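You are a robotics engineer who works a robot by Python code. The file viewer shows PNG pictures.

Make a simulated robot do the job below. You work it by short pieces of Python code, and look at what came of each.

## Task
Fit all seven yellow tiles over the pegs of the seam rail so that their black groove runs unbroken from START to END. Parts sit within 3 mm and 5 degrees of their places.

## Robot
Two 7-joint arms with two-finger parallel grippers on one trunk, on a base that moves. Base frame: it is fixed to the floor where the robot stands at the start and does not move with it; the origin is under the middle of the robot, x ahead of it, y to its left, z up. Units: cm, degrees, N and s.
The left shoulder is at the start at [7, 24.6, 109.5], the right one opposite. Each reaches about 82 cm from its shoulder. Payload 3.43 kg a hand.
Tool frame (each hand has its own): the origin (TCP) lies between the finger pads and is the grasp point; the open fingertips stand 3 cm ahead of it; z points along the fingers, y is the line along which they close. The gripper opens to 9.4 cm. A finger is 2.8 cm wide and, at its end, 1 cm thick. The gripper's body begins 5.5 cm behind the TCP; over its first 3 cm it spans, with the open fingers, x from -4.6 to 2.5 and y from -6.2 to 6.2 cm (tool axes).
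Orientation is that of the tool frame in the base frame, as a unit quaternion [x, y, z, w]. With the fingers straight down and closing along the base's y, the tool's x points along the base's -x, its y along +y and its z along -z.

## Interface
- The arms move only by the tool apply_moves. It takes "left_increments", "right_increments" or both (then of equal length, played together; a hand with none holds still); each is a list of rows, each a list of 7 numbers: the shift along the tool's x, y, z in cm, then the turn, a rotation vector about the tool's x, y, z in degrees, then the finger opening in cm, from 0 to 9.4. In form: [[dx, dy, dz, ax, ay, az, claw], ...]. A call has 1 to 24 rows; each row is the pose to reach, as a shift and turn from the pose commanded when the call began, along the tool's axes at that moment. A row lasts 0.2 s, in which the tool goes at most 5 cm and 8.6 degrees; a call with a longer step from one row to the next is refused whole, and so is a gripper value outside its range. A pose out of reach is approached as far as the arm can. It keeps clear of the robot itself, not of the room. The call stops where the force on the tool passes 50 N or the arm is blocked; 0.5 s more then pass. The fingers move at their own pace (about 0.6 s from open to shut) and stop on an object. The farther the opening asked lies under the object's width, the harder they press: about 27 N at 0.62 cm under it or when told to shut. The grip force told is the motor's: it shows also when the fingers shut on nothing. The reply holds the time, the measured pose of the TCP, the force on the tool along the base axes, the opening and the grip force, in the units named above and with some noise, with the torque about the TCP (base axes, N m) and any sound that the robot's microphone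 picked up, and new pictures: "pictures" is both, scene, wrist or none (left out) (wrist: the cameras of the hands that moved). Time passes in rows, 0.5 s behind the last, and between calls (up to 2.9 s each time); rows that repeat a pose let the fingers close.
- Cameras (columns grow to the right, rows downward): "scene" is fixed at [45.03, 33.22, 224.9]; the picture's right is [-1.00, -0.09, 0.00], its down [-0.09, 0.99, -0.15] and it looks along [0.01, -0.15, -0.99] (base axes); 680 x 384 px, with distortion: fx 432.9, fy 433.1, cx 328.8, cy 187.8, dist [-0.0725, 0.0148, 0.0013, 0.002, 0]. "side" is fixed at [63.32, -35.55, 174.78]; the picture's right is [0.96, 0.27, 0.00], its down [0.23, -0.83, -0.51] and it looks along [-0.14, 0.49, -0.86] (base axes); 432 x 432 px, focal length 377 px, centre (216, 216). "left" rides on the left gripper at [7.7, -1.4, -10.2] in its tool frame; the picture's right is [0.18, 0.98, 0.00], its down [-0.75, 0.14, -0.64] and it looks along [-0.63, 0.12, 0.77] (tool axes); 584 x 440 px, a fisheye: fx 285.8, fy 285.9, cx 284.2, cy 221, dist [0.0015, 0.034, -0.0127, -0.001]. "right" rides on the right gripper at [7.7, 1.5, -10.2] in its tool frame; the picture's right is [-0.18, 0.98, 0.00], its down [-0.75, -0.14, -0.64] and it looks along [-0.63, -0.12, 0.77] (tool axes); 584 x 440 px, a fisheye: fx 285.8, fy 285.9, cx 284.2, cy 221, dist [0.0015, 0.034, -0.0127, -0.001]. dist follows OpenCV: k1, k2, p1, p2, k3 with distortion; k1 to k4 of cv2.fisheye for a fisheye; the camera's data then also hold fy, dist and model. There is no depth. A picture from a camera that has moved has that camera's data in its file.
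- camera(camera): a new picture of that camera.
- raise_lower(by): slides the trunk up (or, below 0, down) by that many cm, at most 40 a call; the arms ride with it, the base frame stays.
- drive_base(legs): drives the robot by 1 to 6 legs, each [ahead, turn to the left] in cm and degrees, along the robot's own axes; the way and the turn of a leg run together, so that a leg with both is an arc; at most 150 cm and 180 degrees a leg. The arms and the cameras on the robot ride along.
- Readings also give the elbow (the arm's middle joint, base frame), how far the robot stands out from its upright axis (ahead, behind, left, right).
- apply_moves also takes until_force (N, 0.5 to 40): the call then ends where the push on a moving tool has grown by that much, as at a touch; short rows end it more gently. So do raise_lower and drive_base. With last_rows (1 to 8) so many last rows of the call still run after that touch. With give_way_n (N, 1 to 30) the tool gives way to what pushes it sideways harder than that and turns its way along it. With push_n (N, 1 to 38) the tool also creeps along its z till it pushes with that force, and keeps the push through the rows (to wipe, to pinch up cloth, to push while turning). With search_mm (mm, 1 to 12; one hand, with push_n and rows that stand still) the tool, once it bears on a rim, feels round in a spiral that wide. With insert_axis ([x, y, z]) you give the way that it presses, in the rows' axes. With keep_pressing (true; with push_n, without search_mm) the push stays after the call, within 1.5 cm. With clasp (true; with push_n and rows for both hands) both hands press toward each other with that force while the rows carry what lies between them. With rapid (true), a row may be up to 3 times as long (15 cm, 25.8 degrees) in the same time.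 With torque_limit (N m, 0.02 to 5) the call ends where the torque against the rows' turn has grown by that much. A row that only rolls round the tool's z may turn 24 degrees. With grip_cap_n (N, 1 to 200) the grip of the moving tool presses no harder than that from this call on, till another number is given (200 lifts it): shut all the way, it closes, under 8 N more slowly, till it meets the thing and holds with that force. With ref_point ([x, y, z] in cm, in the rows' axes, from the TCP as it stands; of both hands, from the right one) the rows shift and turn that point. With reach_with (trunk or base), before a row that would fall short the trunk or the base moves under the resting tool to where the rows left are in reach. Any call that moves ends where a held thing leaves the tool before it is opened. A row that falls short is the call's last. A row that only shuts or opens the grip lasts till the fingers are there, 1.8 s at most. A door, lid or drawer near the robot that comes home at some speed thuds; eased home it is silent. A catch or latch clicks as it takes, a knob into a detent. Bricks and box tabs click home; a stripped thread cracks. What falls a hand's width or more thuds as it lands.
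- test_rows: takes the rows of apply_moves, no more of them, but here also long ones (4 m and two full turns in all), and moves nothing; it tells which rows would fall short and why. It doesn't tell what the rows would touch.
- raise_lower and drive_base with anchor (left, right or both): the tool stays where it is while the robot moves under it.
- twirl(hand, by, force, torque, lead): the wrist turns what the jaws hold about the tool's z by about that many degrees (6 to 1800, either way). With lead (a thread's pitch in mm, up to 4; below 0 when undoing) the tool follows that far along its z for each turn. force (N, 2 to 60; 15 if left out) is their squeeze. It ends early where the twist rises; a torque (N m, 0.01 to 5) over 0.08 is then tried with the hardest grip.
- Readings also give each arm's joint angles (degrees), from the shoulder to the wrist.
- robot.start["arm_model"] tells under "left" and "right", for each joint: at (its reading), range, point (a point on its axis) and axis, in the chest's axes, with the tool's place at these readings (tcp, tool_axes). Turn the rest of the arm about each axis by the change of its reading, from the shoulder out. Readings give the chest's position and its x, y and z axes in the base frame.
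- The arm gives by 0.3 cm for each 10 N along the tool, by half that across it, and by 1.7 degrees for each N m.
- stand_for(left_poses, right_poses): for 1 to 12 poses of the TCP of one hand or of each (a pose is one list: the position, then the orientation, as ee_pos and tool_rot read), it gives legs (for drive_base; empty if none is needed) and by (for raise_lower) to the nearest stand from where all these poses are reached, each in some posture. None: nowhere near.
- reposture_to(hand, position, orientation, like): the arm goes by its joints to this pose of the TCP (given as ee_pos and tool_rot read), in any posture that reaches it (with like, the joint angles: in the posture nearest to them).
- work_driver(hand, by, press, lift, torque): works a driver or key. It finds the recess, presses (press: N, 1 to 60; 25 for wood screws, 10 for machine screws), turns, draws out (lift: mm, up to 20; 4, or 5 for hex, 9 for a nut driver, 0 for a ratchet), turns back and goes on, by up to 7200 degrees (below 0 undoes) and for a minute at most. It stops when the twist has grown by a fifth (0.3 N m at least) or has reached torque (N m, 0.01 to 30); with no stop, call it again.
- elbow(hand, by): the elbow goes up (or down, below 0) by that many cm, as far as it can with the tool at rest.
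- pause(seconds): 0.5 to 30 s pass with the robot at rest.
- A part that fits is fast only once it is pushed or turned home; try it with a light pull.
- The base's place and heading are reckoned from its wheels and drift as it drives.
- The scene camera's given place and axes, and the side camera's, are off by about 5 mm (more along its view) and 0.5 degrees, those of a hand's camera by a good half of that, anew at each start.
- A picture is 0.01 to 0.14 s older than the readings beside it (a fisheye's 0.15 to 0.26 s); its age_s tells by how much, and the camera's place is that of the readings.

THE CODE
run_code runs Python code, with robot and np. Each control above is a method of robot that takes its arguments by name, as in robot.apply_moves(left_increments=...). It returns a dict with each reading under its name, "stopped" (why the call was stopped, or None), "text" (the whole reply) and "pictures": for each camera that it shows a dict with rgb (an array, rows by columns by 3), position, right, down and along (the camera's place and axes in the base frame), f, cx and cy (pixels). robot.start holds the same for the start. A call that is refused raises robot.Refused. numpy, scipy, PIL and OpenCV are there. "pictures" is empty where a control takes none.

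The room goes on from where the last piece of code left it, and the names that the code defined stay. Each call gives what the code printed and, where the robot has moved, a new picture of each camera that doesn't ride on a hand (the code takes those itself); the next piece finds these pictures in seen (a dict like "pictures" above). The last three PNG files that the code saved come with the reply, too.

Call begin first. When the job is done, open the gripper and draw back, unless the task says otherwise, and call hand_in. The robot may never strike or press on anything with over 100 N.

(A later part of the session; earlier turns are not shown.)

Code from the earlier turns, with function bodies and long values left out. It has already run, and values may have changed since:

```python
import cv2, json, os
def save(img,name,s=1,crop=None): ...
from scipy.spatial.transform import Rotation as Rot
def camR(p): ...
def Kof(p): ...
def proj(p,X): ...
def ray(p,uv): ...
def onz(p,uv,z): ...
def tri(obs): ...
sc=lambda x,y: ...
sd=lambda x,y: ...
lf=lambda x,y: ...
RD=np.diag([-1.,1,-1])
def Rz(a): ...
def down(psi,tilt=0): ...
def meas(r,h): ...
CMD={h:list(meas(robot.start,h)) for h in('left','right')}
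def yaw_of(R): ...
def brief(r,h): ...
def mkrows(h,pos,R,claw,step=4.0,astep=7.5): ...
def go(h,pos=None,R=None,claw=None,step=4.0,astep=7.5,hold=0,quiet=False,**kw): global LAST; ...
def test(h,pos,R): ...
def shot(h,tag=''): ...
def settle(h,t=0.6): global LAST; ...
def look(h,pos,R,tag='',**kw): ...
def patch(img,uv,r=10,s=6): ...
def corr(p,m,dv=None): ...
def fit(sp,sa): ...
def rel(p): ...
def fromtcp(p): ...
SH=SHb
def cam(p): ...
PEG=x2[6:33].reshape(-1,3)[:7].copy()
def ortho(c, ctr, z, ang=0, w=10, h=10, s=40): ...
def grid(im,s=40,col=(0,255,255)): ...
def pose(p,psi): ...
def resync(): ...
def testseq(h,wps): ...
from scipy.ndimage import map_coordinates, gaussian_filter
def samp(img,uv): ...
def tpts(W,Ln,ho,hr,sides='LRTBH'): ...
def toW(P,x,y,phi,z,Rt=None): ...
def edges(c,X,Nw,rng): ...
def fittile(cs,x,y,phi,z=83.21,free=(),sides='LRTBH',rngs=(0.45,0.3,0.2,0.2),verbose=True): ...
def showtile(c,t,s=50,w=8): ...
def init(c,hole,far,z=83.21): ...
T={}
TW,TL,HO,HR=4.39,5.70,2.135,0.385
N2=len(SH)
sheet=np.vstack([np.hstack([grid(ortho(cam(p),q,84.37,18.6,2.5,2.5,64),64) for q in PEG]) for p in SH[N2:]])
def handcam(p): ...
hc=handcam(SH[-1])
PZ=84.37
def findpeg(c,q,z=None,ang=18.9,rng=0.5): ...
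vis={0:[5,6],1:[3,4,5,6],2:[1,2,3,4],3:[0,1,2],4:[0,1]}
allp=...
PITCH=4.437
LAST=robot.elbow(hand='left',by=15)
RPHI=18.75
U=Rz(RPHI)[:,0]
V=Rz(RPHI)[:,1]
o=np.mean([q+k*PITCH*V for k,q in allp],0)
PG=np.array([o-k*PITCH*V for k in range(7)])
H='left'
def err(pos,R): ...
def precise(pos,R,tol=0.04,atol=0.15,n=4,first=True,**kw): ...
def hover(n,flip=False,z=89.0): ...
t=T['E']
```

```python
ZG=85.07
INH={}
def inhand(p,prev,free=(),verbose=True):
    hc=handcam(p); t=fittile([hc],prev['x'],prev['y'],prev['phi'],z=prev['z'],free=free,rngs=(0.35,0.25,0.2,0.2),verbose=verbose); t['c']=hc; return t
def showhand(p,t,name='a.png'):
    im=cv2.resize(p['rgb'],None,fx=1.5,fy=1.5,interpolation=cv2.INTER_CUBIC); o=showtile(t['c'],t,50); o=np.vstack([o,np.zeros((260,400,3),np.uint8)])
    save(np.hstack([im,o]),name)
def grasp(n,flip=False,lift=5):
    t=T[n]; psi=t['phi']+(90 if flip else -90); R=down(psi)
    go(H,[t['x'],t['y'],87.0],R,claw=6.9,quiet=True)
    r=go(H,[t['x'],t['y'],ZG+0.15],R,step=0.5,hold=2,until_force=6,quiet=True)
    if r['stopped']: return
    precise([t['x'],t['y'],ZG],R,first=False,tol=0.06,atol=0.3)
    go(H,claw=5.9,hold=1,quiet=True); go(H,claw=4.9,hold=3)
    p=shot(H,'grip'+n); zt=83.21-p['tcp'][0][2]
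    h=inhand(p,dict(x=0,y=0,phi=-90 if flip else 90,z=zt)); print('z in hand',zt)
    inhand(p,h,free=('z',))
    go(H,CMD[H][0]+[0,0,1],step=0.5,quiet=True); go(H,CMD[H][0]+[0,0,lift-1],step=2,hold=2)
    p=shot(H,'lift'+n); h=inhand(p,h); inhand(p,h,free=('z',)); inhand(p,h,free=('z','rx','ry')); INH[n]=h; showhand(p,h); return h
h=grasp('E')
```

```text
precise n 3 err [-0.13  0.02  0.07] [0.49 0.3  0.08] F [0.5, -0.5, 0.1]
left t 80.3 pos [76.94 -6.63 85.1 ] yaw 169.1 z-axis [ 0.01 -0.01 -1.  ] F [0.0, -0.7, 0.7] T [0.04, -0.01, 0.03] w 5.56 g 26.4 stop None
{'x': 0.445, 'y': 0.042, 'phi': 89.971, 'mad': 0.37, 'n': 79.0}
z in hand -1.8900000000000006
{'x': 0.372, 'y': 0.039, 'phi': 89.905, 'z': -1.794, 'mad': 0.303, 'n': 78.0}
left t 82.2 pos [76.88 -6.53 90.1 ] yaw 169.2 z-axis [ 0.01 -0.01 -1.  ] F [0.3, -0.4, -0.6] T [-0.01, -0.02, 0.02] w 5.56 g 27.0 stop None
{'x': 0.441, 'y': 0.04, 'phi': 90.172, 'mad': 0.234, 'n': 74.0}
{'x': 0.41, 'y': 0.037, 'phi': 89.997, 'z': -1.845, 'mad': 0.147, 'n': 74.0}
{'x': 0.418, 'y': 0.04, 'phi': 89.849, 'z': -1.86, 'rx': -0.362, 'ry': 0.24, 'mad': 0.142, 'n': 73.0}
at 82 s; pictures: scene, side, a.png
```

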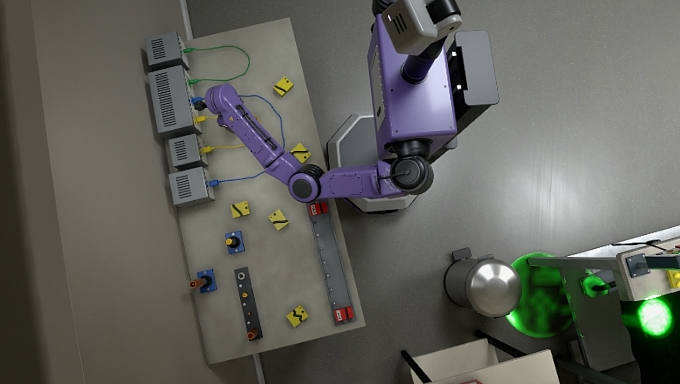

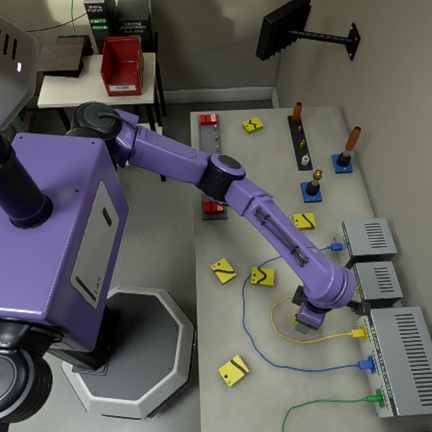

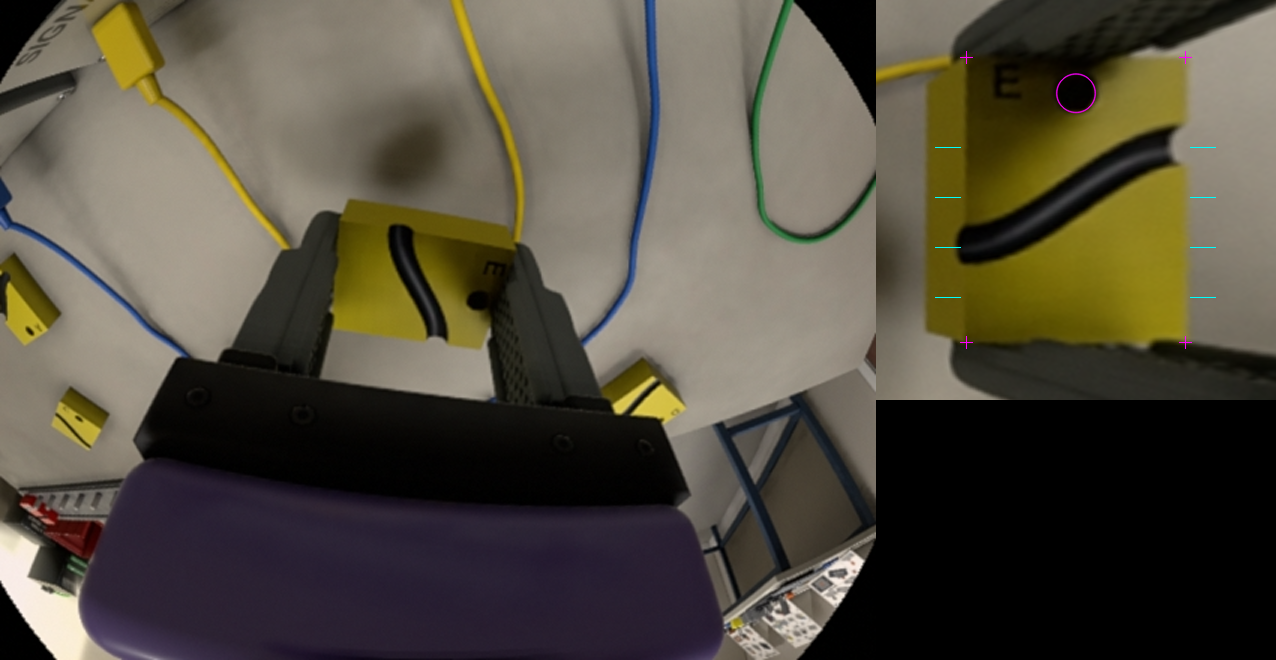

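```python
def slotpose(h,peg,ztop,dphi=0,phi=None):
    psi=(RPHI if phi is None else phi)+dphi-h['phi']; q=np.array([peg[0],peg[1],ztop])-Rz(psi)@h['hole']; return q,down(psi)
def tileworld(h,tcp):
    t,R=tcp; Rw=R@RD.T; hole=t+Rw@h['hole']; d=Rw@Rz(h['phi'])[:,0]; return hole,np.degrees(np.arctan2(d[1],d[0]))
def uv(d): return np.array([d@U,d@V,d[2]])
go(H,CMD[H][0]+[0,0,7],quiet=True); go(H,[58,15,97],down(-110),quiet=True)
q,R=slotpose(h,PG[0],87.0)
go(H,q-3.2*V+[0,0,5],R,quiet=True); go(H,q-3.2*V,R,step=2,hold=3)
print(LAST['left_joint angles'],LAST['left_elbow'])
p=shot(H,'off'); c=cam(p); h=inhand(p,h); h2=inhand(p,h,free=('z',)); inhand(p,h,free=('z','rx','ry'))
pk,s=findpeg(c,PG[0]); print('peg',pk,s,uv(pk-PG[0]))
showhand(p,h); save(grid(ortho(c,pk,PZ,RPHI,12,10,60),60),'b.png')
```

```text
left t 90.0 pos [38.39 45.05 88.76] yaw -71.3 z-axis [-0.    0.01 -1.  ] F [-0.3, -0.1, -1.0] T [-0.02, 0.0, 0.0] w 5.56 g 26.7 stop None
[67.3, 119.2, 91.6, 117.6, -65.7, -81.4, -59.8] [8.32, 35.56, 119.71]
{'x': 0.445, 'y': 0.047, 'phi': 89.854, 'mad': 0.302, 'n': 81.0}
{'x': 0.403, 'y': 0.034, 'phi': 89.879, 'z': -1.825, 'mad': 0.213, 'n': 81.0}
{'x': 0.417, 'y': 0.043, 'phi': 89.667, 'z': -1.852, 'rx': -0.633, 'ry': 0.393, 'mad': 0.141, 'n': 81.0}
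peg [39.64 48.63 84.37] 16.282820578015084 [-0.03  0.12  0.  ]
at 90 s; pictures: scene, side, a.png, b.png
```

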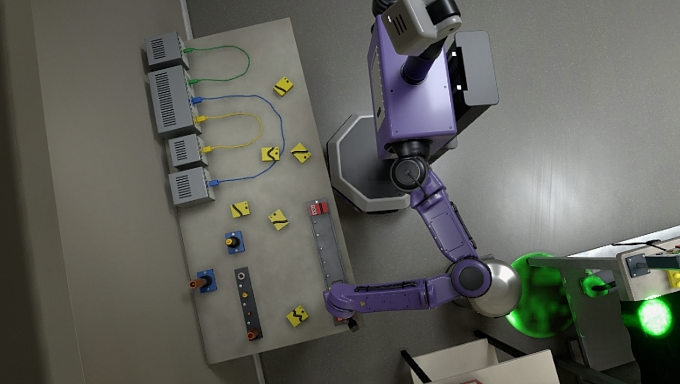

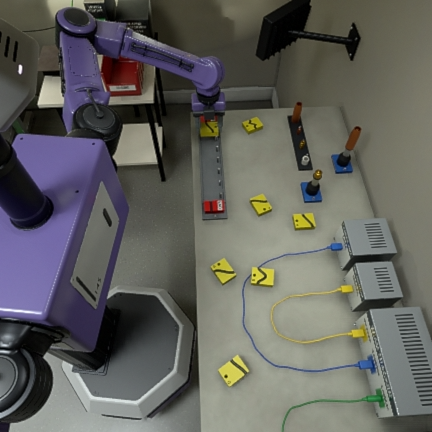

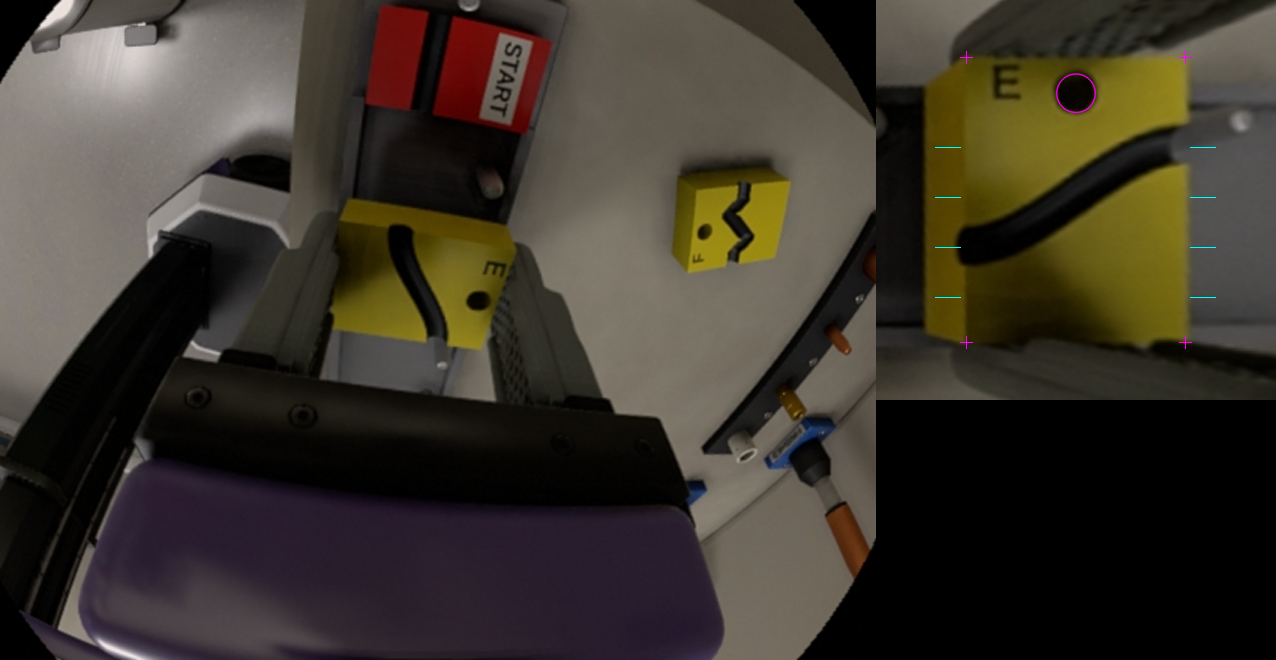

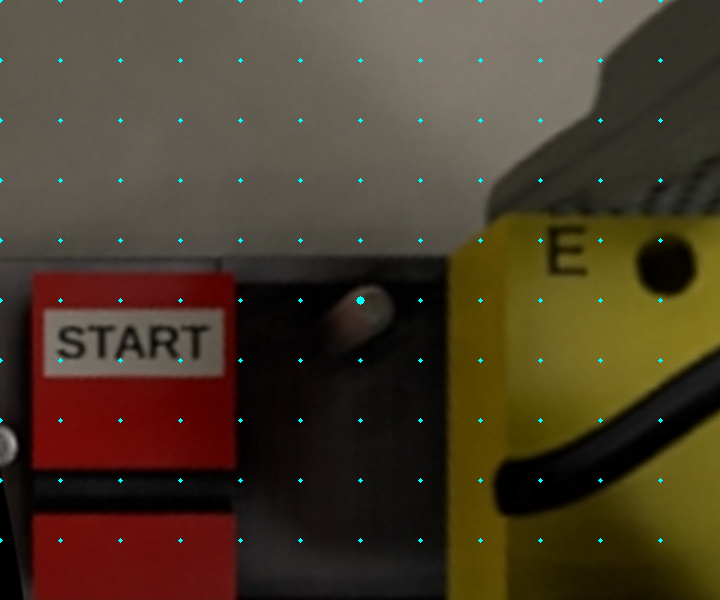

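```python
import inspect
MODE=['yellow']
def colf(v):
    if MODE[0]=='yellow': return (v[...,0]+v[...,1])/2-v[...,2]
    return v[...,0]-(v[...,1]+v[...,2])/2
def edges(c,X,Nw,rng):
    if 'lin' not in c: c['lin']=gaussian_filter(c['rgb'].astype(float),(0.5,0.5,0))
    img=c['lin']
    ts=np.linspace(-rng,rng,41); uv_=proj(c,X[:,None]+Nw[:,None]*ts[None,:,None]); v=samp(img,uv_)
    y=colf(v)
    g=-(y[:,2:]-y[:,:-2]); ga=np.abs(g); k=np.argmax(ga*(1-0.3*(ts[1:-1]/rng)**2),1); out=[];w=[]
    for i,kk in enumerate(k):
        gi=g[i]*np.sign(g[i,kk]); m=gi>0.5*gi[kk]; a=kk;b=kk
        while a>0 and m[a-1]: a-=1
        while b<len(m)-1 and m[b+1]: b+=1
        ww=gi[a:b+1]-0.5*gi[kk]; out.append((ww*ts[1:-1][a:b+1]).sum()/max(ww.sum(),1e-9))
        ins=(uv_[i,:,0]>1).all()&(uv_[i,:,0]<582).all()&(uv_[i,:,1]>1).all()&(uv_[i,:,1]<438).all()
        w.append(float(ins and gi[kk]/rng>3 and 0<kk<len(m)-1 and y[i].max()>25))
    return np.array(out),np.array(w)
BW,BL,BZ=3.5,5.7,83.8
def fitblock(cs,x,y,phi=None,z=None,free=(),sides='LRTB',**kw):
    global TW,TL
    sv=(TW,TL); TW,TL=BW,BL; MODE[0]='red'
    try: return fittile(cs,x,y,RPHI if phi is None else phi,z=BZ if z is None else z,free=free,sides=sides,**kw)
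    finally: TW,TL=sv; MODE[0]='yellow'
def ctr(t): return np.array([t['x'],t['y'],t['z']])
for i,ks in [(0,range(7)),(1,range(1,5)),(8,range(7)),(N2+3,[0,1,2]),(N2+4,[0,1])]:
    c=cam(SH[i]); P=PEG if i<9 else PG
    q=np.array([findpeg(c,P[k])[0]+k*PITCH*V for k in ks]); g=q[:3].mean(0)
    s0=g+4.0*V-2.135*U; b=fitblock([c],s0[0],s0[1],free=('W','L'),verbose=False); print(i,'START',uv(ctr(b)-g),'W %.2f L %.2f phi %.2f mad %.2f'%(b['W'],b['L'],b['phi'],b['mad']))
for i,ks in [(0,[4,5,6]),(2,[4,6]),(8,[4,5,6]),(4,[5,6]),(N2,[5,6])]:
    c=cam(SH[i]); P=PEG if i<9 else PG
    g=np.array([findpeg(c,P[k])[0]+(k-6)*PITCH*V for k in ks]).mean(0)
    s0=g-4.0*V-2.135*U; b=fitblock([c],s0[0],s0[1],free=('W','L'),verbose=False); print(i,'END',uv(ctr(b)-g),'W %.2f L %.2f phi %.2f mad %.2f'%(b['W'],b['L'],b['phi'],b['mad']))
c=cam(SH[-1]); s0=PG[0]+4.0*V-2.135*U; b=fitblock([c],s0[0],s0[1],free=('W','L')); print(uv(ctr(b)-PG[0])); print(uv(findpeg(c,PG[1])[0]-PG[1]))
```

```text
0 START [-2.04  4.24 -0.57] W 3.50 L 5.74 phi 18.73 mad 0.07
1 START [-2.06  4.07 -0.57] W 3.50 L 5.74 phi 18.82 mad 0.08
8 START [-2.13  4.23 -0.57] W 3.48 L 5.75 phi 19.03 mad 0.09
25 START [-2.17  4.02 -0.57] W 3.54 L 5.80 phi 19.02 mad 0.08
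26 START [-2.12  4.03 -0.57] W 3.73 L 5.76 phi 18.88 mad 0.09
0 END [-2.11 -4.07 -0.57] W 3.48 L 5.71 phi 18.60 mad 0.10
2 END [-2.1  -3.94 -0.57] W 3.54 L 5.77 phi 18.58 mad 0.10
8 END [-2.2  -4.12 -0.57] W 3.52 L 5.76 phi 18.32 mad 0.06
4 END [-2.17 -4.07 -0.57] W 3.51 L 5.74 phi 18.55 mad 0.06
22 END [-2.1  -4.1  -0.57] W 3.52 L 5.75 phi 18.86 mad 0.11
{'x': 36.307, 'y': 51.435, 'phi': 18.805, 'W': 3.522, 'L': 5.748, 'mad': 0.061, 'n': 70.0}
[-2.29  3.85 -0.57]
[0.38 0.11 0.  ]
at 90 s; pictures: none, as the robot has not moved
```

```python
BW,BL=3.5,5.74
def hand_update(p,h):
    f=inhand(p,h,free=('z',),verbose=False); z=0.5*(f['z']+h['z0']); g=dict(h); g['z']=z; g=inhand(p,g,verbose=False); g['z0']=h['z0']; g['zf']=f['z']; return g
h['z0']=-1.87; h=hand_update(SH[-1],h); print(h['hole'],h['phi'])
def locate(k,p):
    c=cam(p)
    if k==0:
        s0=PG[0]+3.98*V-2.135*U; b=fitblock([c],s0[0],s0[1],verbose=False,sides='LTB'); A=Rz(b['phi'])
        q=ctr(b)+A@[2.135,-3.98,0]
    else:
        s0=PG[k-1]-HO*U; b=fittile([c],s0[0],s0[1],RPHI,z=83.8,verbose=False,sides='LTBH'); A=Rz(RPHI)
        q=b['hole']+A@[0,-PITCH,0]
    q[2]=PZ; b['c']=c; return q,b
def check(k,h,tag='chk'):
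    p=shot(H,tag); q,b=locate(k,p); hole,phi=tileworld(h,p['tcp'])
    print('t',LAST['t'],'hole-peg (u,v,z)',uv(hole-q),'dphi %.2f (to ref %.2f)'%(phi-RPHI,phi-b['phi']),'peg-nom',uv(q-PG[k])[:2],'mad %.2f n %d'%(b['mad'],b['n']),'tilt',np.round(p['tcp'][1][:,2]@np.c_[U,V]*57.3,2),'F',np.round(uv(np.array(LAST['left_contact_force'])),1))
    return p,q,b,hole,phi
pk=PG[0]-0.155*U-0.12*V
q,R=slotpose(h,pk,86.8,0.4)
go(H,q,R,step=1.5,hold=3); p,pq,b,hole,phi=check(0,h)
for i in range(4):
    e=pq-0.03*V-hole; e[2]=0; a=err(q,R)[1]
    if np.abs(e).max()<0.03: break
    go(H,CMD[H][0]+e,Rot.from_rotvec(0.7*a,degrees=True).as_matrix()@CMD[H][1],hold=3,quiet=True); print('  moved',uv(e),a); p,pq,b,hole,phi=check(0,h)
save(p['rgb'],'a.png',2); save(showtile(b['c'],b),'b.png')
```

```text
[ 0.42  2.17 -1.85] 89.85797534850566
left t 91.3 pos [37.28 47.87 88.58] yaw -70.4 z-axis [-0.  0. -1.] F [-1.1, -0.5, -0.3] T [0.02, -0.01, -0.04] w 5.56 g 26.8 stop None
t 91.3 hole-peg (u,v,z) [-0.06 -0.31  2.36] dphi 0.74 (to ref 0.50) peg-nom [-0.28  0.08] mad 0.23 n 57 tilt [-0.13  0.19] F [-1.2 -0.1 -0.3]
  moved [0.06 0.28 0.  ] [-0.13 -0.19 -0.34]
t 92.2 hole-peg (u,v,z) [ 0.09 -0.02  2.37] dphi 0.65 (to ref 0.53) peg-nom [0.01 0.15] mad 0.19 n 57 tilt [-0.13  0.19] F [0.  0.6 0. ]
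  moved [-0.09 -0.01  0.  ] [-0.13 -0.19 -0.25]
t 93.1 hole-peg (u,v,z) [-0.1  -0.09  2.45] dphi 0.23 (to ref -0.16) peg-nom [-0.07  0.19] mad 0.24 n 57 tilt [-0.05 -0.32] F [0.1 0.4 0. ]
  moved [0.1  0.06 0.  ] [0.32 0.05 0.17]
t 94.0 hole-peg (u,v,z) [-0.04 -0.02  2.34] dphi 0.07 (to ref -0.09) peg-nom [-0.08  0.18] mad 0.28 n 57 tilt [-0.04  0.25] F [ 1.2 -0.5  0. ]
  moved [ 0.04 -0.01  0.  ] [-0.23 -0.12  0.33]
t 94.9 hole-peg (u,v,z) [-0.04  0.02  2.35] dphi 0.80 (to ref 0.48) peg-nom [-0.07  0.18] mad 0.21 n 57 tilt [0.51 0.08] F [ 1.1 -0.4  0. ]
at 95 s; pictures: scene, side, a.png, b.png
```

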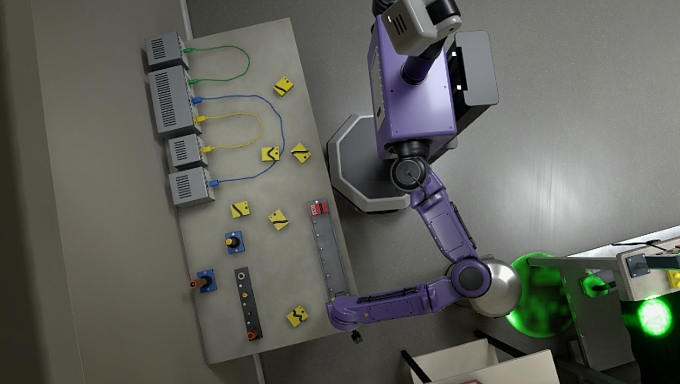

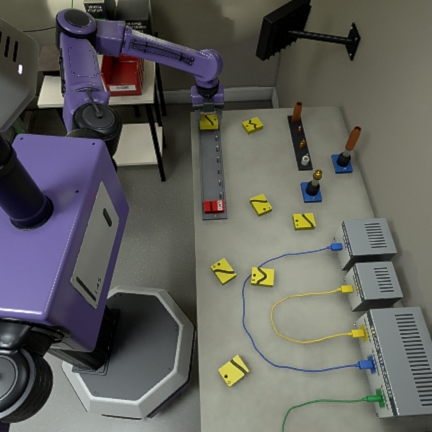

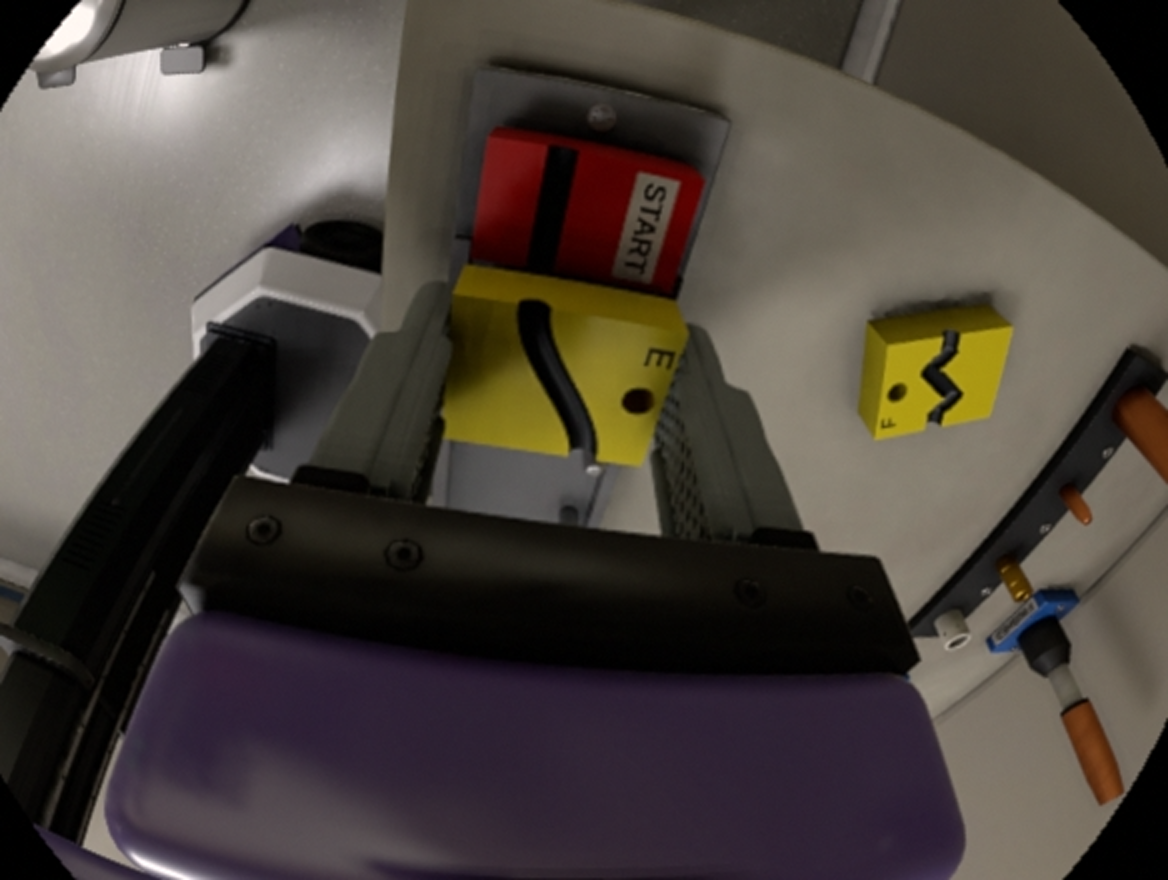

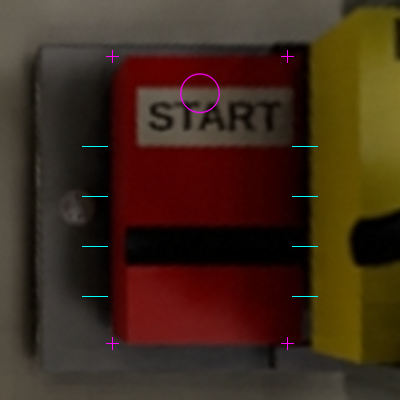

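```python
FALL=[False]
def colf(v):
    if MODE[0]=='yellow': return (v[...,0]+v[...,1])/2-v[...,2]
    return v[...,0]-v[...,1]
def edges(c,X,Nw,rng):
    if 'lin' not in c: c['lin']=gaussian_filter(c['rgb'].astype(float),(0.5,0.5,0))
    img=c['lin']
    ts=np.linspace(-rng,rng,41); uv_=proj(c,X[:,None]+Nw[:,None]*ts[None,:,None]); v=samp(img,uv_)
    y=colf(v)
    g=-(y[:,2:]-y[:,:-2]); ga=np.clip(g,0,None) if FALL[0] else np.abs(g); k=np.argmax(ga*(1-0.3*(ts[1:-1]/rng)**2),1); out=[];w=[]
    for i,kk in enumerate(k):
        gi=g[i]*(1 if FALL[0] else np.sign(g[i,kk])); m=gi>0.5*gi[kk]; a=kk;b=kk
        while a>0 and m[a-1]: a-=1
        while b<len(m)-1 and m[b+1]: b+=1
        ww=np.clip(gi[a:b+1]-0.5*gi[kk],0,None); out.append((ww*ts[1:-1][a:b+1]).sum()/max(ww.sum(),1e-9))
        ins=(uv_[i,:,0]>1).all()&(uv_[i,:,0]<582).all()&(uv_[i,:,1]>1).all()&(uv_[i,:,1]<438).all()
        w.append(float(ins and gi[kk]/rng>3 and 0<kk<len(m)-1 and y[i].max()>20))
    return np.array(out),np.array(w)
def locate(k,p):
    c=cam(p); FALL[0]=True
    try:
        if k==0:
            s0=PG[0]+3.9*V-2.25*U; b=fitblock([c],s0[0],s0[1],verbose=False,sides='RTB'); A=Rz(RPHI)
            q=ctr(b)+A@[2.135,-3.98,0]
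        else:
            s0=PG[k-1]-HO*U; b=fittile([c],s0[0],s0[1],RPHI,z=83.8,verbose=False,sides='RTB'); A=Rz(RPHI)
            q=b['hole']+A@[0,-PITCH,0]
    finally: FALL[0]=False
    q[2]=PZ; b['c']=c; return q,b
for p in SH[-6:]:
    q_,b=locate(0,p); print(uv(q_-PG[0]),b['phi'],b['mad'],b['n'])
def align(k,h,bias=-0.03,dphi=0.4,n=5,tol=0.035):
    p,pq,b,hole,phi=check(k,h)
    for i in range(n):
        e=pq+bias*V-hole; e[2]=0; Rm=p['tcp'][1]
        a=np.degrees(np.cross(Rm[:,2],[0,0,-1.])); a[2]=RPHI+dphi-phi
        if np.abs(uv(e)).max()<tol and abs(a[2])<0.4 and np.abs(a[:2]).max()<0.5: break
        a=np.where(np.abs(a)>0.25,0.5*a,0)
        go(H,CMD[H][0]+0.85*e,Rot.from_rotvec(a,degrees=True).as_matrix()@CMD[H][1],hold=3,quiet=True); p,pq,b,hole,phi=check(k,h)
    im=cv2.resize(p['rgb'],None,fx=1.5,fy=1.5,interpolation=cv2.INTER_CUBIC); o=showtile(b['c'],b,50); o=np.vstack([o,np.zeros((260,400,3),np.uint8)])
    save(np.hstack([im,o]),'a.png')
align(0,h)
```

```text
[-0.15 -0.14  0.  ] 18.728012090783647 0.07771322365187819 55
[-0.25 -0.2   0.  ] 18.972053887342476 0.21525704569997894 53
[ 0.04 -0.11  0.  ] 20.65418616390071 0.6224117641398434 48
[-0.14 -0.14  0.  ] 18.94286852540576 0.17848710413390567 53
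[-0.09 -0.06  0.  ] 19.561208083155865 0.2923222585939913 48
[-0.08 -0.06  0.  ] 19.83014406599845 0.30951071584819356 49
t 94.9 hole-peg (u,v,z) [-0.03  0.26  2.35] dphi 0.80 (to ref -0.31) peg-nom [-0.08 -0.06] mad 0.28 n 49 tilt [0.51 0.08] F [ 1.1 -0.4  0. ]
t 95.8 hole-peg (u,v,z) [ 0.01 -0.03  2.28] dphi 0.23 (to ref 0.18) peg-nom [-0.09 -0.24] mad 0.21 n 54 tilt [0.12 0.23] F [-0.6 -0.4 -0.5]
at 96 s; pictures: scene, side, a.png
```

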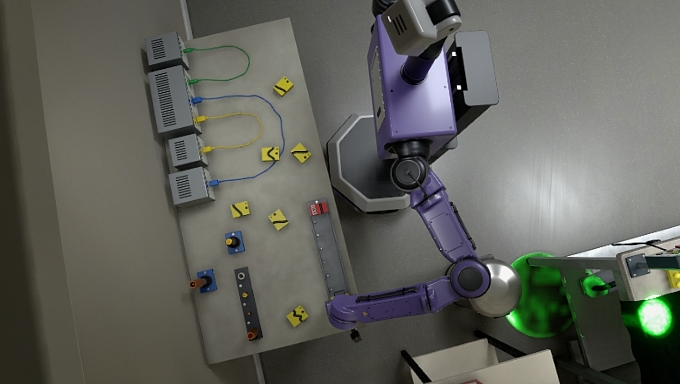

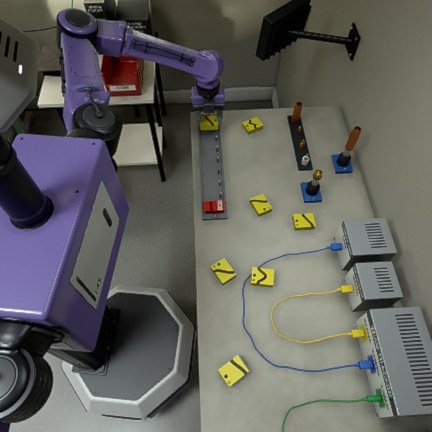

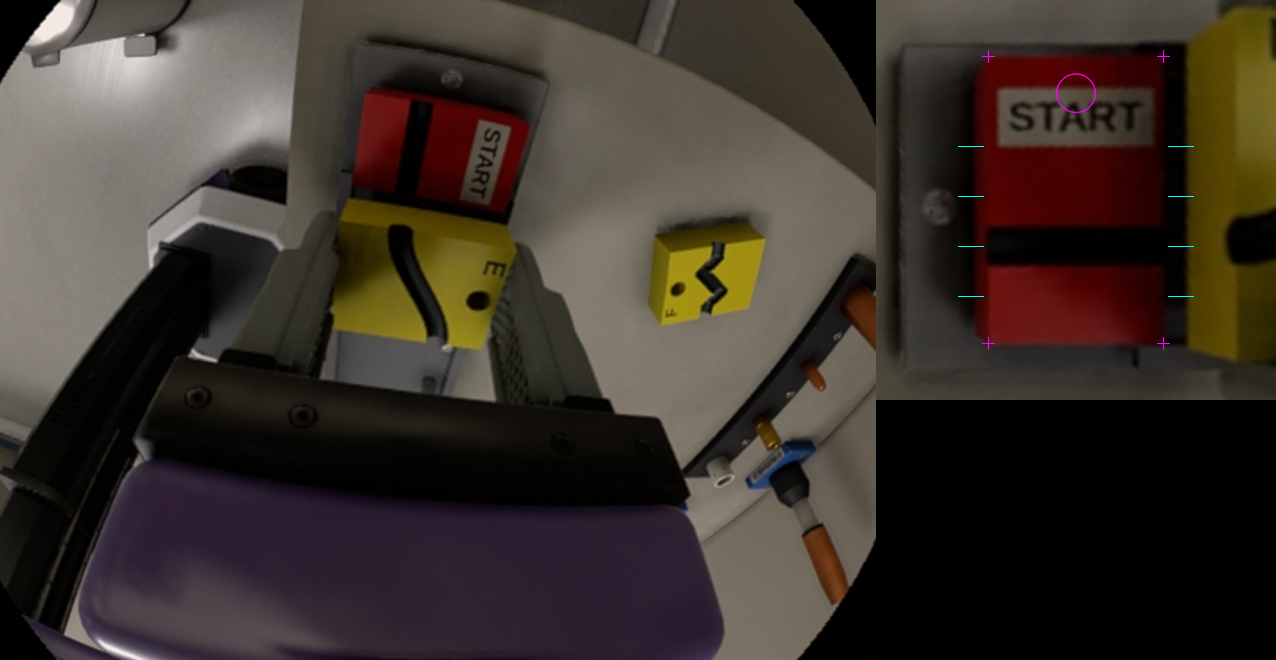

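```python
def ztile(h): return tileworld(h,meas(LAST,H))[0][2]
def lower(h,ztop,f=6,step=0.2):
    dz=ztop-ztile(h)
    r=go(H,CMD[H][0]+[0,0,dz],step=step,hold=2,until_force=f,quiet=True)
    print('ztop %.2f'%ztile(h),'F',np.round(uv(np.array(r['left_contact_force'])),1),'T',r['left_wrist_torque'],r['stopped']); return not r['stopped']
ok=lower(h,85.95); p=check(0,h)[0]
if ok: ok=lower(h,85.3); p=shot(H)
save(p['rgb'],'a.png',2)
```

```text
ztop 86.04 F [-0.7  0.7 -0.7] T [-0.01, 0.01, 0.05] None
t 97.2 hole-peg (u,v,z) [0.04 0.   1.67] dphi 0.07 (to ref -0.61) peg-nom [-0.13 -0.11] mad 0.33 n 48 tilt [0.12 0.23] F [-0.7  0.7 -0.7]
ztop 85.19 F [ 0.3 -0.1 -1.7] T [0.02, -0.01, 0.01] None
at 99 s; pictures: scene, side, a.png
```

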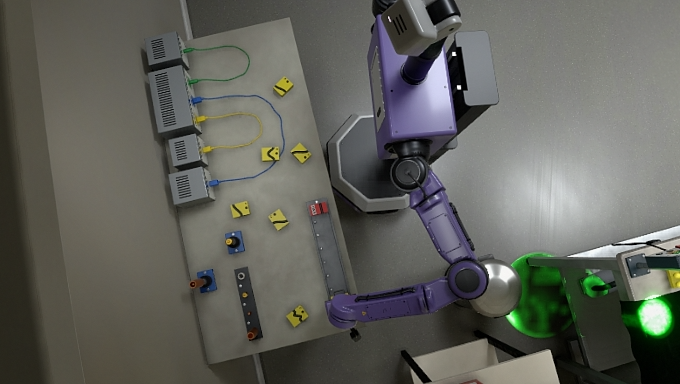

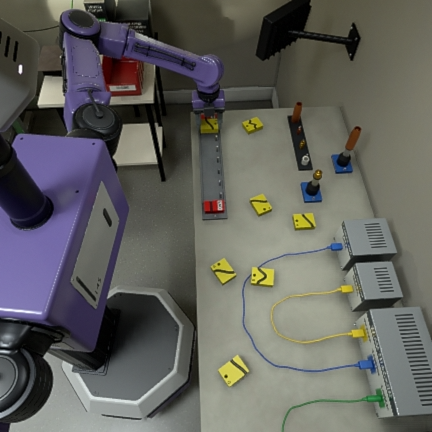

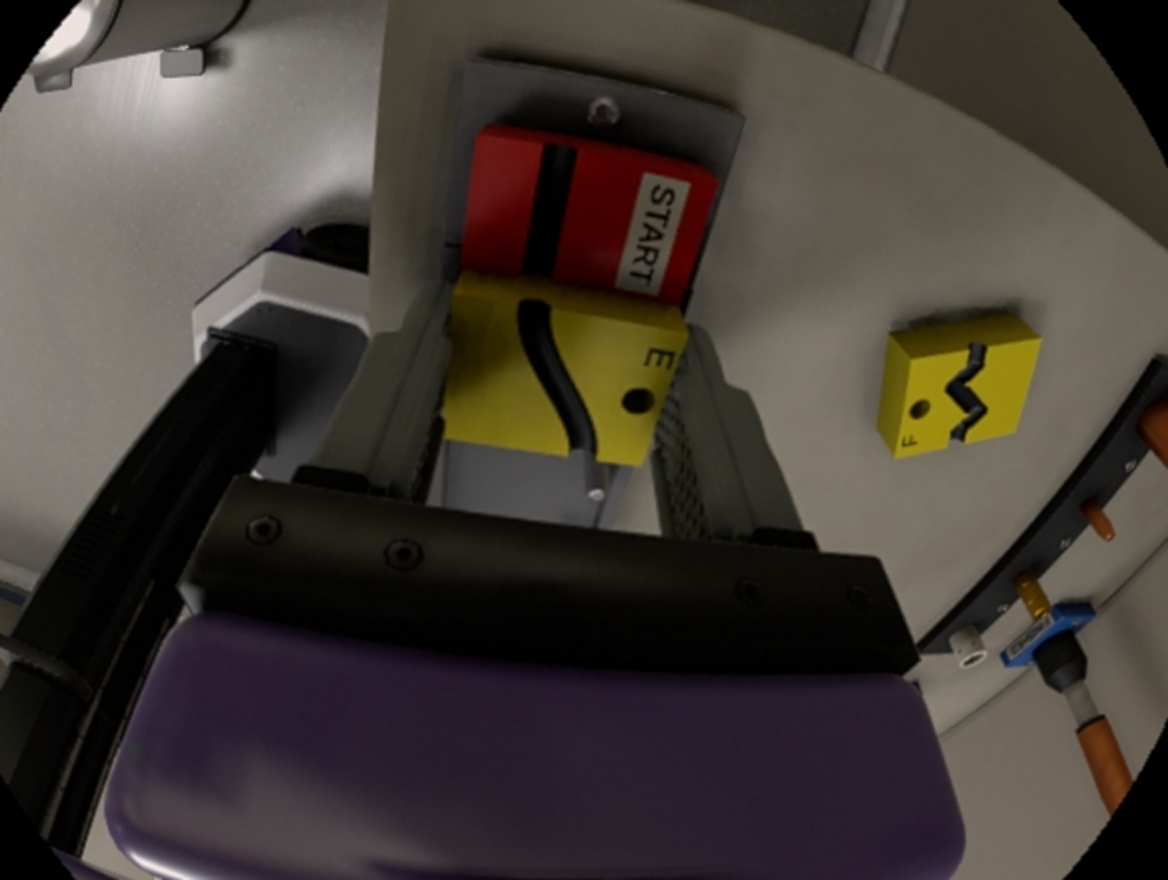

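```python
ok=lower(h,84.1)
if ok: ok=lower(h,83.55,f=5,step=0.1)
p=shot(H); save(p['rgb'],'a.png',2); g=inhand(p,h); inhand(p,h,free=('z',))
save(grid(ortho(cam(p),PG[0]-HO*U+1.5*V,83.8,RPHI,12,9,80),80),'b.png')
```

```text
ztop 84.48 F [-0.8  0.9  2.3] T [-0.03, -0.04, 0.0] None
!! t: 102.0
left_ee_pos: [37.49, 47.99, 86.32]
left_tool_rot: [0.58, 0.815, 0.002, -0.001]
left_contact_force: [0.2, 0.5, -0.1]
left_wrist_torque: [0.03, -0.04, 0.04]
left_width: 5.56
left_finger_force: 26.9
left_joint angles: [68.2, 116.9, 86.8, 110.7, -67.1, -77.1, -66.2]
left_elbow: [9.19, 36.1, 119.37]
right_ee_pos: [55.85, -61.96, 110.16]
right_tool_rot: [0.574, 0.819, -0.001, 0.002]
right_contact_force: [0.7, -0.4, -0.1]
right_wrist_torque: [-0.02, -0.01, 0.04]
right_width: 9.39
right_finger_force: 0.1
right_joint angles: [86.9, 121.7, 116.1, 119.9, 48.9, 140.9, -153.3]
right_elbow: [24.77, -65.0, 117.15]
left joints allow a turn about the tool's z of: [110.0, -310.0]
trunk travel left (down, up): [-73.4, 10.6]
robot x, y, heading: [20.95, -14.38, 10.4]
stands out: [32.2, 27.2, 68.5, 59.0]
chest position: [21.21, -14.18, 115.42]
chest axes: [[0.9839, 0.1788, 0.0001], [-0.1788, 0.9839, 0.0], [-0.0001, 0.0, 1.0]]
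stopped in row 4 (left hand): the force on the tool changed by as much as was asked; the commanded pose now lies on the row's line, as far along as the tool got
ztop 84.48 F [ 0.4  0.4 -0.1] T [0.03, -0.04, 0.04] stopped in row 4 (left hand): the force on the tool changed by as much as was asked; the commanded pose now lies on the row's line, as far along as the tool got
{'x': 0.397, 'y': 0.039, 'phi': 89.764, 'mad': 0.414, 'n': 91.0}
{'x': 0.381, 'y': 0.035, 'phi': 89.726, 'z': -1.816, 'mad': 0.395, 'n': 91.0}
at 102 s; pictures: scene, side, a.png, b.png
```

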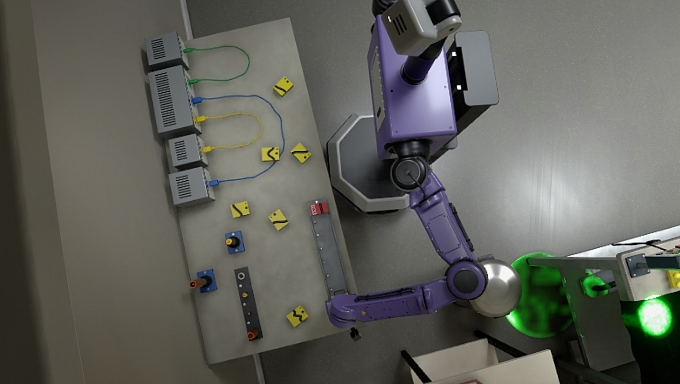

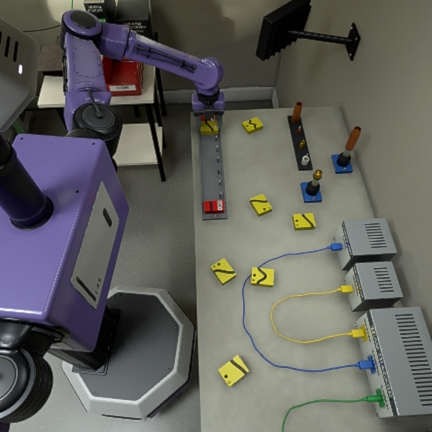

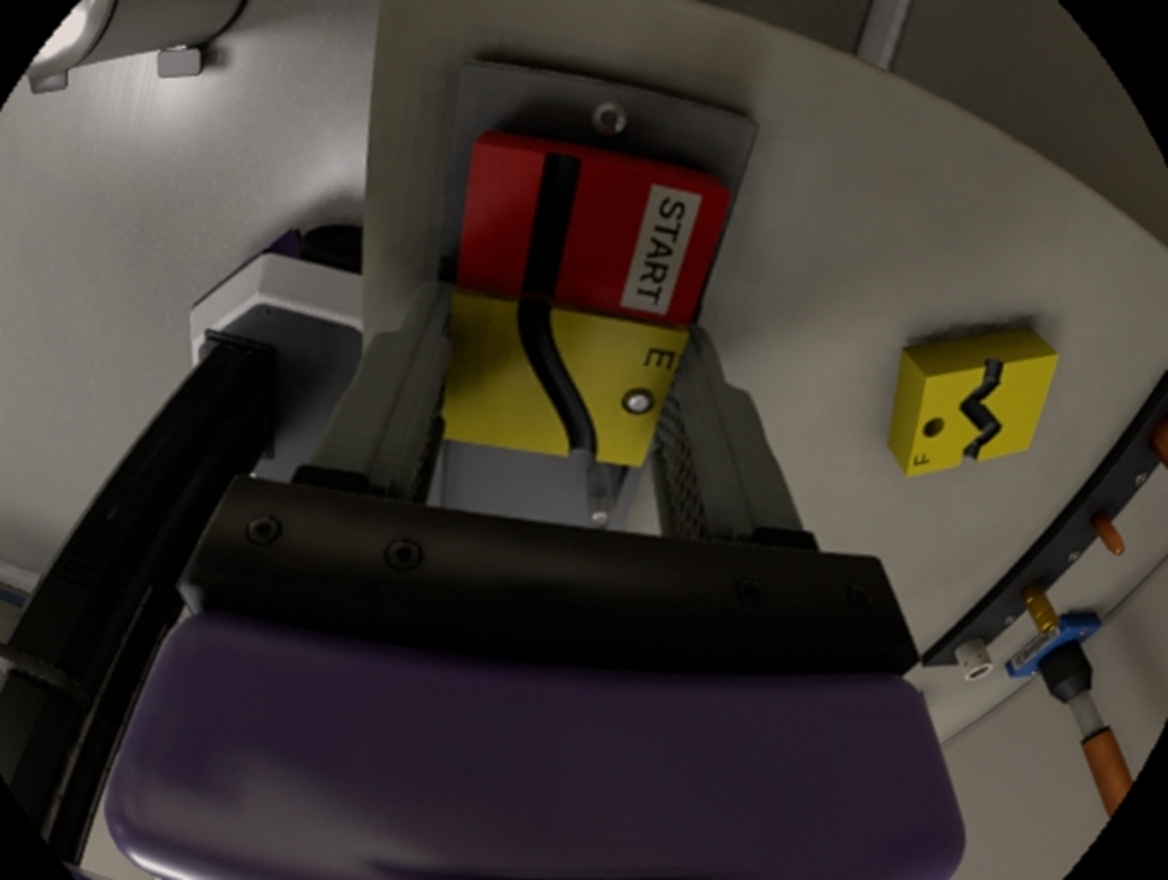

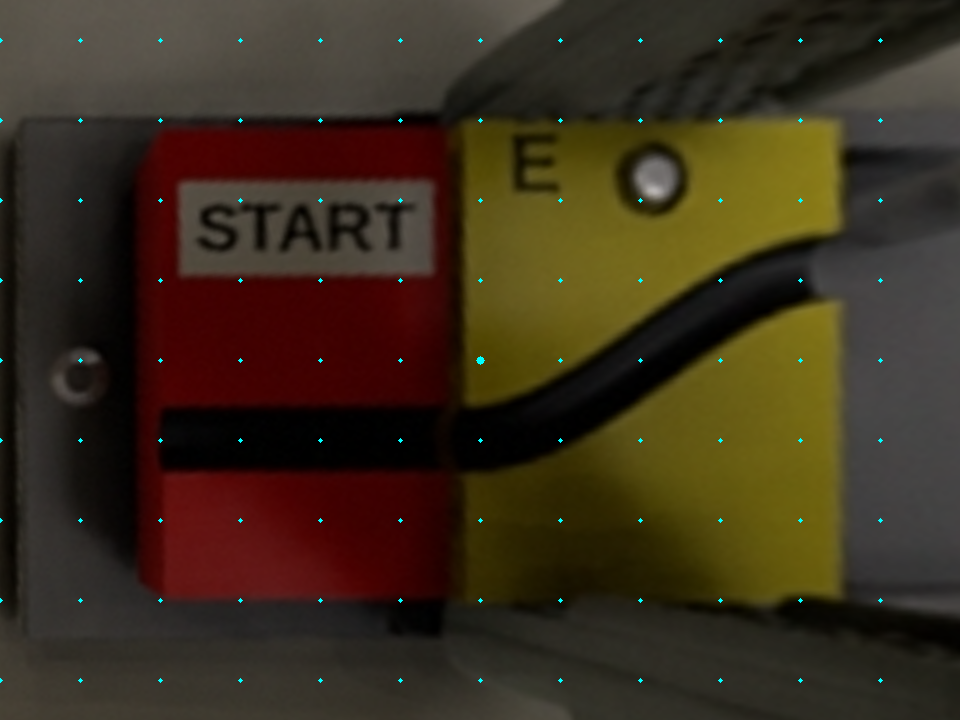

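```python
def feel(n=3):
    global LAST
    F=[];Tq=[]
    for i in range(n):
        LAST=robot.pause(seconds=0.5); F.append(LAST['left_mean force']); Tq.append(LAST['left_wrist_torque'])
    F=uv(np.mean(F,0)); Tq=uv(np.mean(Tq,0))
    s='' if abs(F[2])<2 else 'contact at u %.1f v %.1f from TCP'%((-Tq[1]*100-3.8*F[0])/F[2],(Tq[0]*100-3.8*F[1])/F[2])
    print('ztop %.2f'%ztile(h),'F',F,'T',np.round(Tq,3),s); return F,Tq
feel()
go(H,CMD[H][0]+[0,0,-0.3],step=0.1,hold=2,quiet=True); feel()
go(H,CMD[H][0]+[0,0,-0.15],step=0.1,hold=2,quiet=True); feel()
```

```text
ztop 84.48 F [-0.16  0.28  0.34] T [ 0.01 -0.01  0.  ] 
ztop 84.47 F [-0.1   1.05  7.32] T [-0.05  0.06 -0.  ] contact at u -0.7 v -1.2 from TCP
ztop 84.47 F [-0.21  1.4   9.3 ] T [-0.11  0.06 -0.  ] contact at u -0.6 v -1.7 from TCP
at 108 s; pictures: scene, side
```

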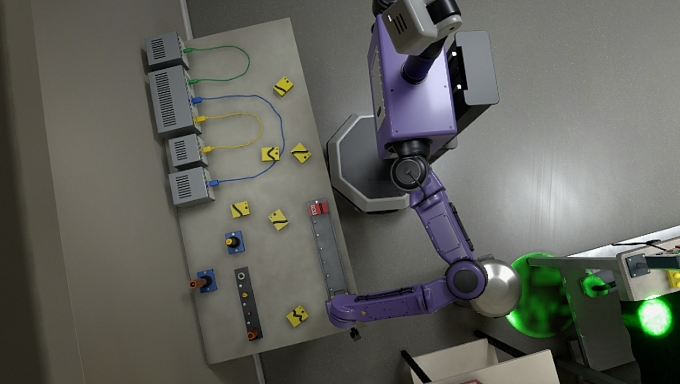

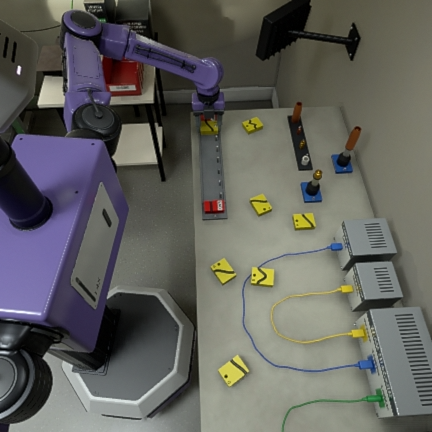

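```python
go(H,CMD[H][0]+[0,0,0.35],step=0.1,hold=1,quiet=True); feel(1)
go(H,claw=6.8,hold=3); p=shot(H,'rel'); inhand(p,h,free=('z',)); save(p['rgb'],'a.png',4,(200,30,400,280))
go(H,CMD[H][0]+[0,0,5],step=1.5,quiet=True)
N3=len(SH)
print(testseq(H,[(PG[0]-2*U-3*V+[0,0,6],down(-71)),(PG[0]+5*U-2*V+[0,0,6],down(-20))]))
look(H,PG[0]-2*U-3*V+[0,0,6],down(-71),claw=9.4)
look(H,PG[0]+2*U-2*V+[0,0,6],down(-20)); save(SH[-1]['rgb'],'b.png',2)
print(LAST['text'])
```

```text
ztop 84.47 F [-1.02 -1.26  4.38] T [-0.12  0.02  0.  ] contact at u 0.4 v -1.6 from TCP
left t 112.0 pos [37.49 48.02 86.32] yaw -71.0 z-axis [ 0.  0. -1.] F [0.8, -0.1, -1.0] T [-0.02, 0.01, -0.02] w 6.74 g 0.0 stop None
{'x': 0.444, 'y': 0.031, 'phi': 90.039, 'z': -2.086, 'mad': 0.173, 'n': 91.0}
every row is in reach
left t 115.0 pos [38.61 45.09 90.19] yaw -71.0 z-axis [-0. -0. -1.] F [0.6, -0.2, 0.0] T [0.01, 0.02, 0.04] w 9.35 g 0.1 stop None
left t 117.6 pos [42.16 47.47 90.28] yaw -20.0 z-axis [ 0.01 -0.01 -1.  ] F [-0.6, -0.2, 0.1] T [-0.05, 0.03, 0.02] w 9.35 g 0.2 stop None
t: 117.6
left_ee_pos: [42.16, 47.47, 90.28]
left_tool_rot: [0.174, 0.985, -0.003, 0.003]
left_contact_force: [-0.6, -0.2, 0.1]
left_mean force: [-0.06, 0.17, -0.26]
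left_wrist_torque: [-0.05, 0.03, 0.02]
left_width: 9.35
left_finger_force: 0.2
left_joint angles: [62.8, 112.3, 99.3, 109.3, -60.6, -84.9, -8.7]
left_elbow: [11.87, 37.09, 119.59]
right_ee_pos: [55.95, -61.97, 110.16]
right_tool_rot: [0.574, 0.819, -0.001, 0.002]
right_contact_force: [-0.1, -0.4, 0.3]
right_mean force: [-0.05, 0.19, -0.08]
right_wrist_torque: [-0.02, -0.01, 0.03]
right_width: 9.39
right_finger_force: 0.1
right_joint angles: [86.9, 121.7, 116.1, 119.9, 48.9, 140.9, -153.3]
right_elbow: [24.77, -65.0, 117.15]
trunk travel left (down, up): [-73.4, 10.6]
robot x, y, heading: [20.95, -14.38, 10.4]
stands out: [36.8, 27.2, 63.1, 59.0]
chest position: [21.3, -14.23, 115.36]
chest axes: [[0.9839, 0.1788, 0.0], [-0.1788, 0.9839, 0.0], [0.0, 0.0, 1.0]]
at 118 s; pictures: scene, side, a.png, b.png
```

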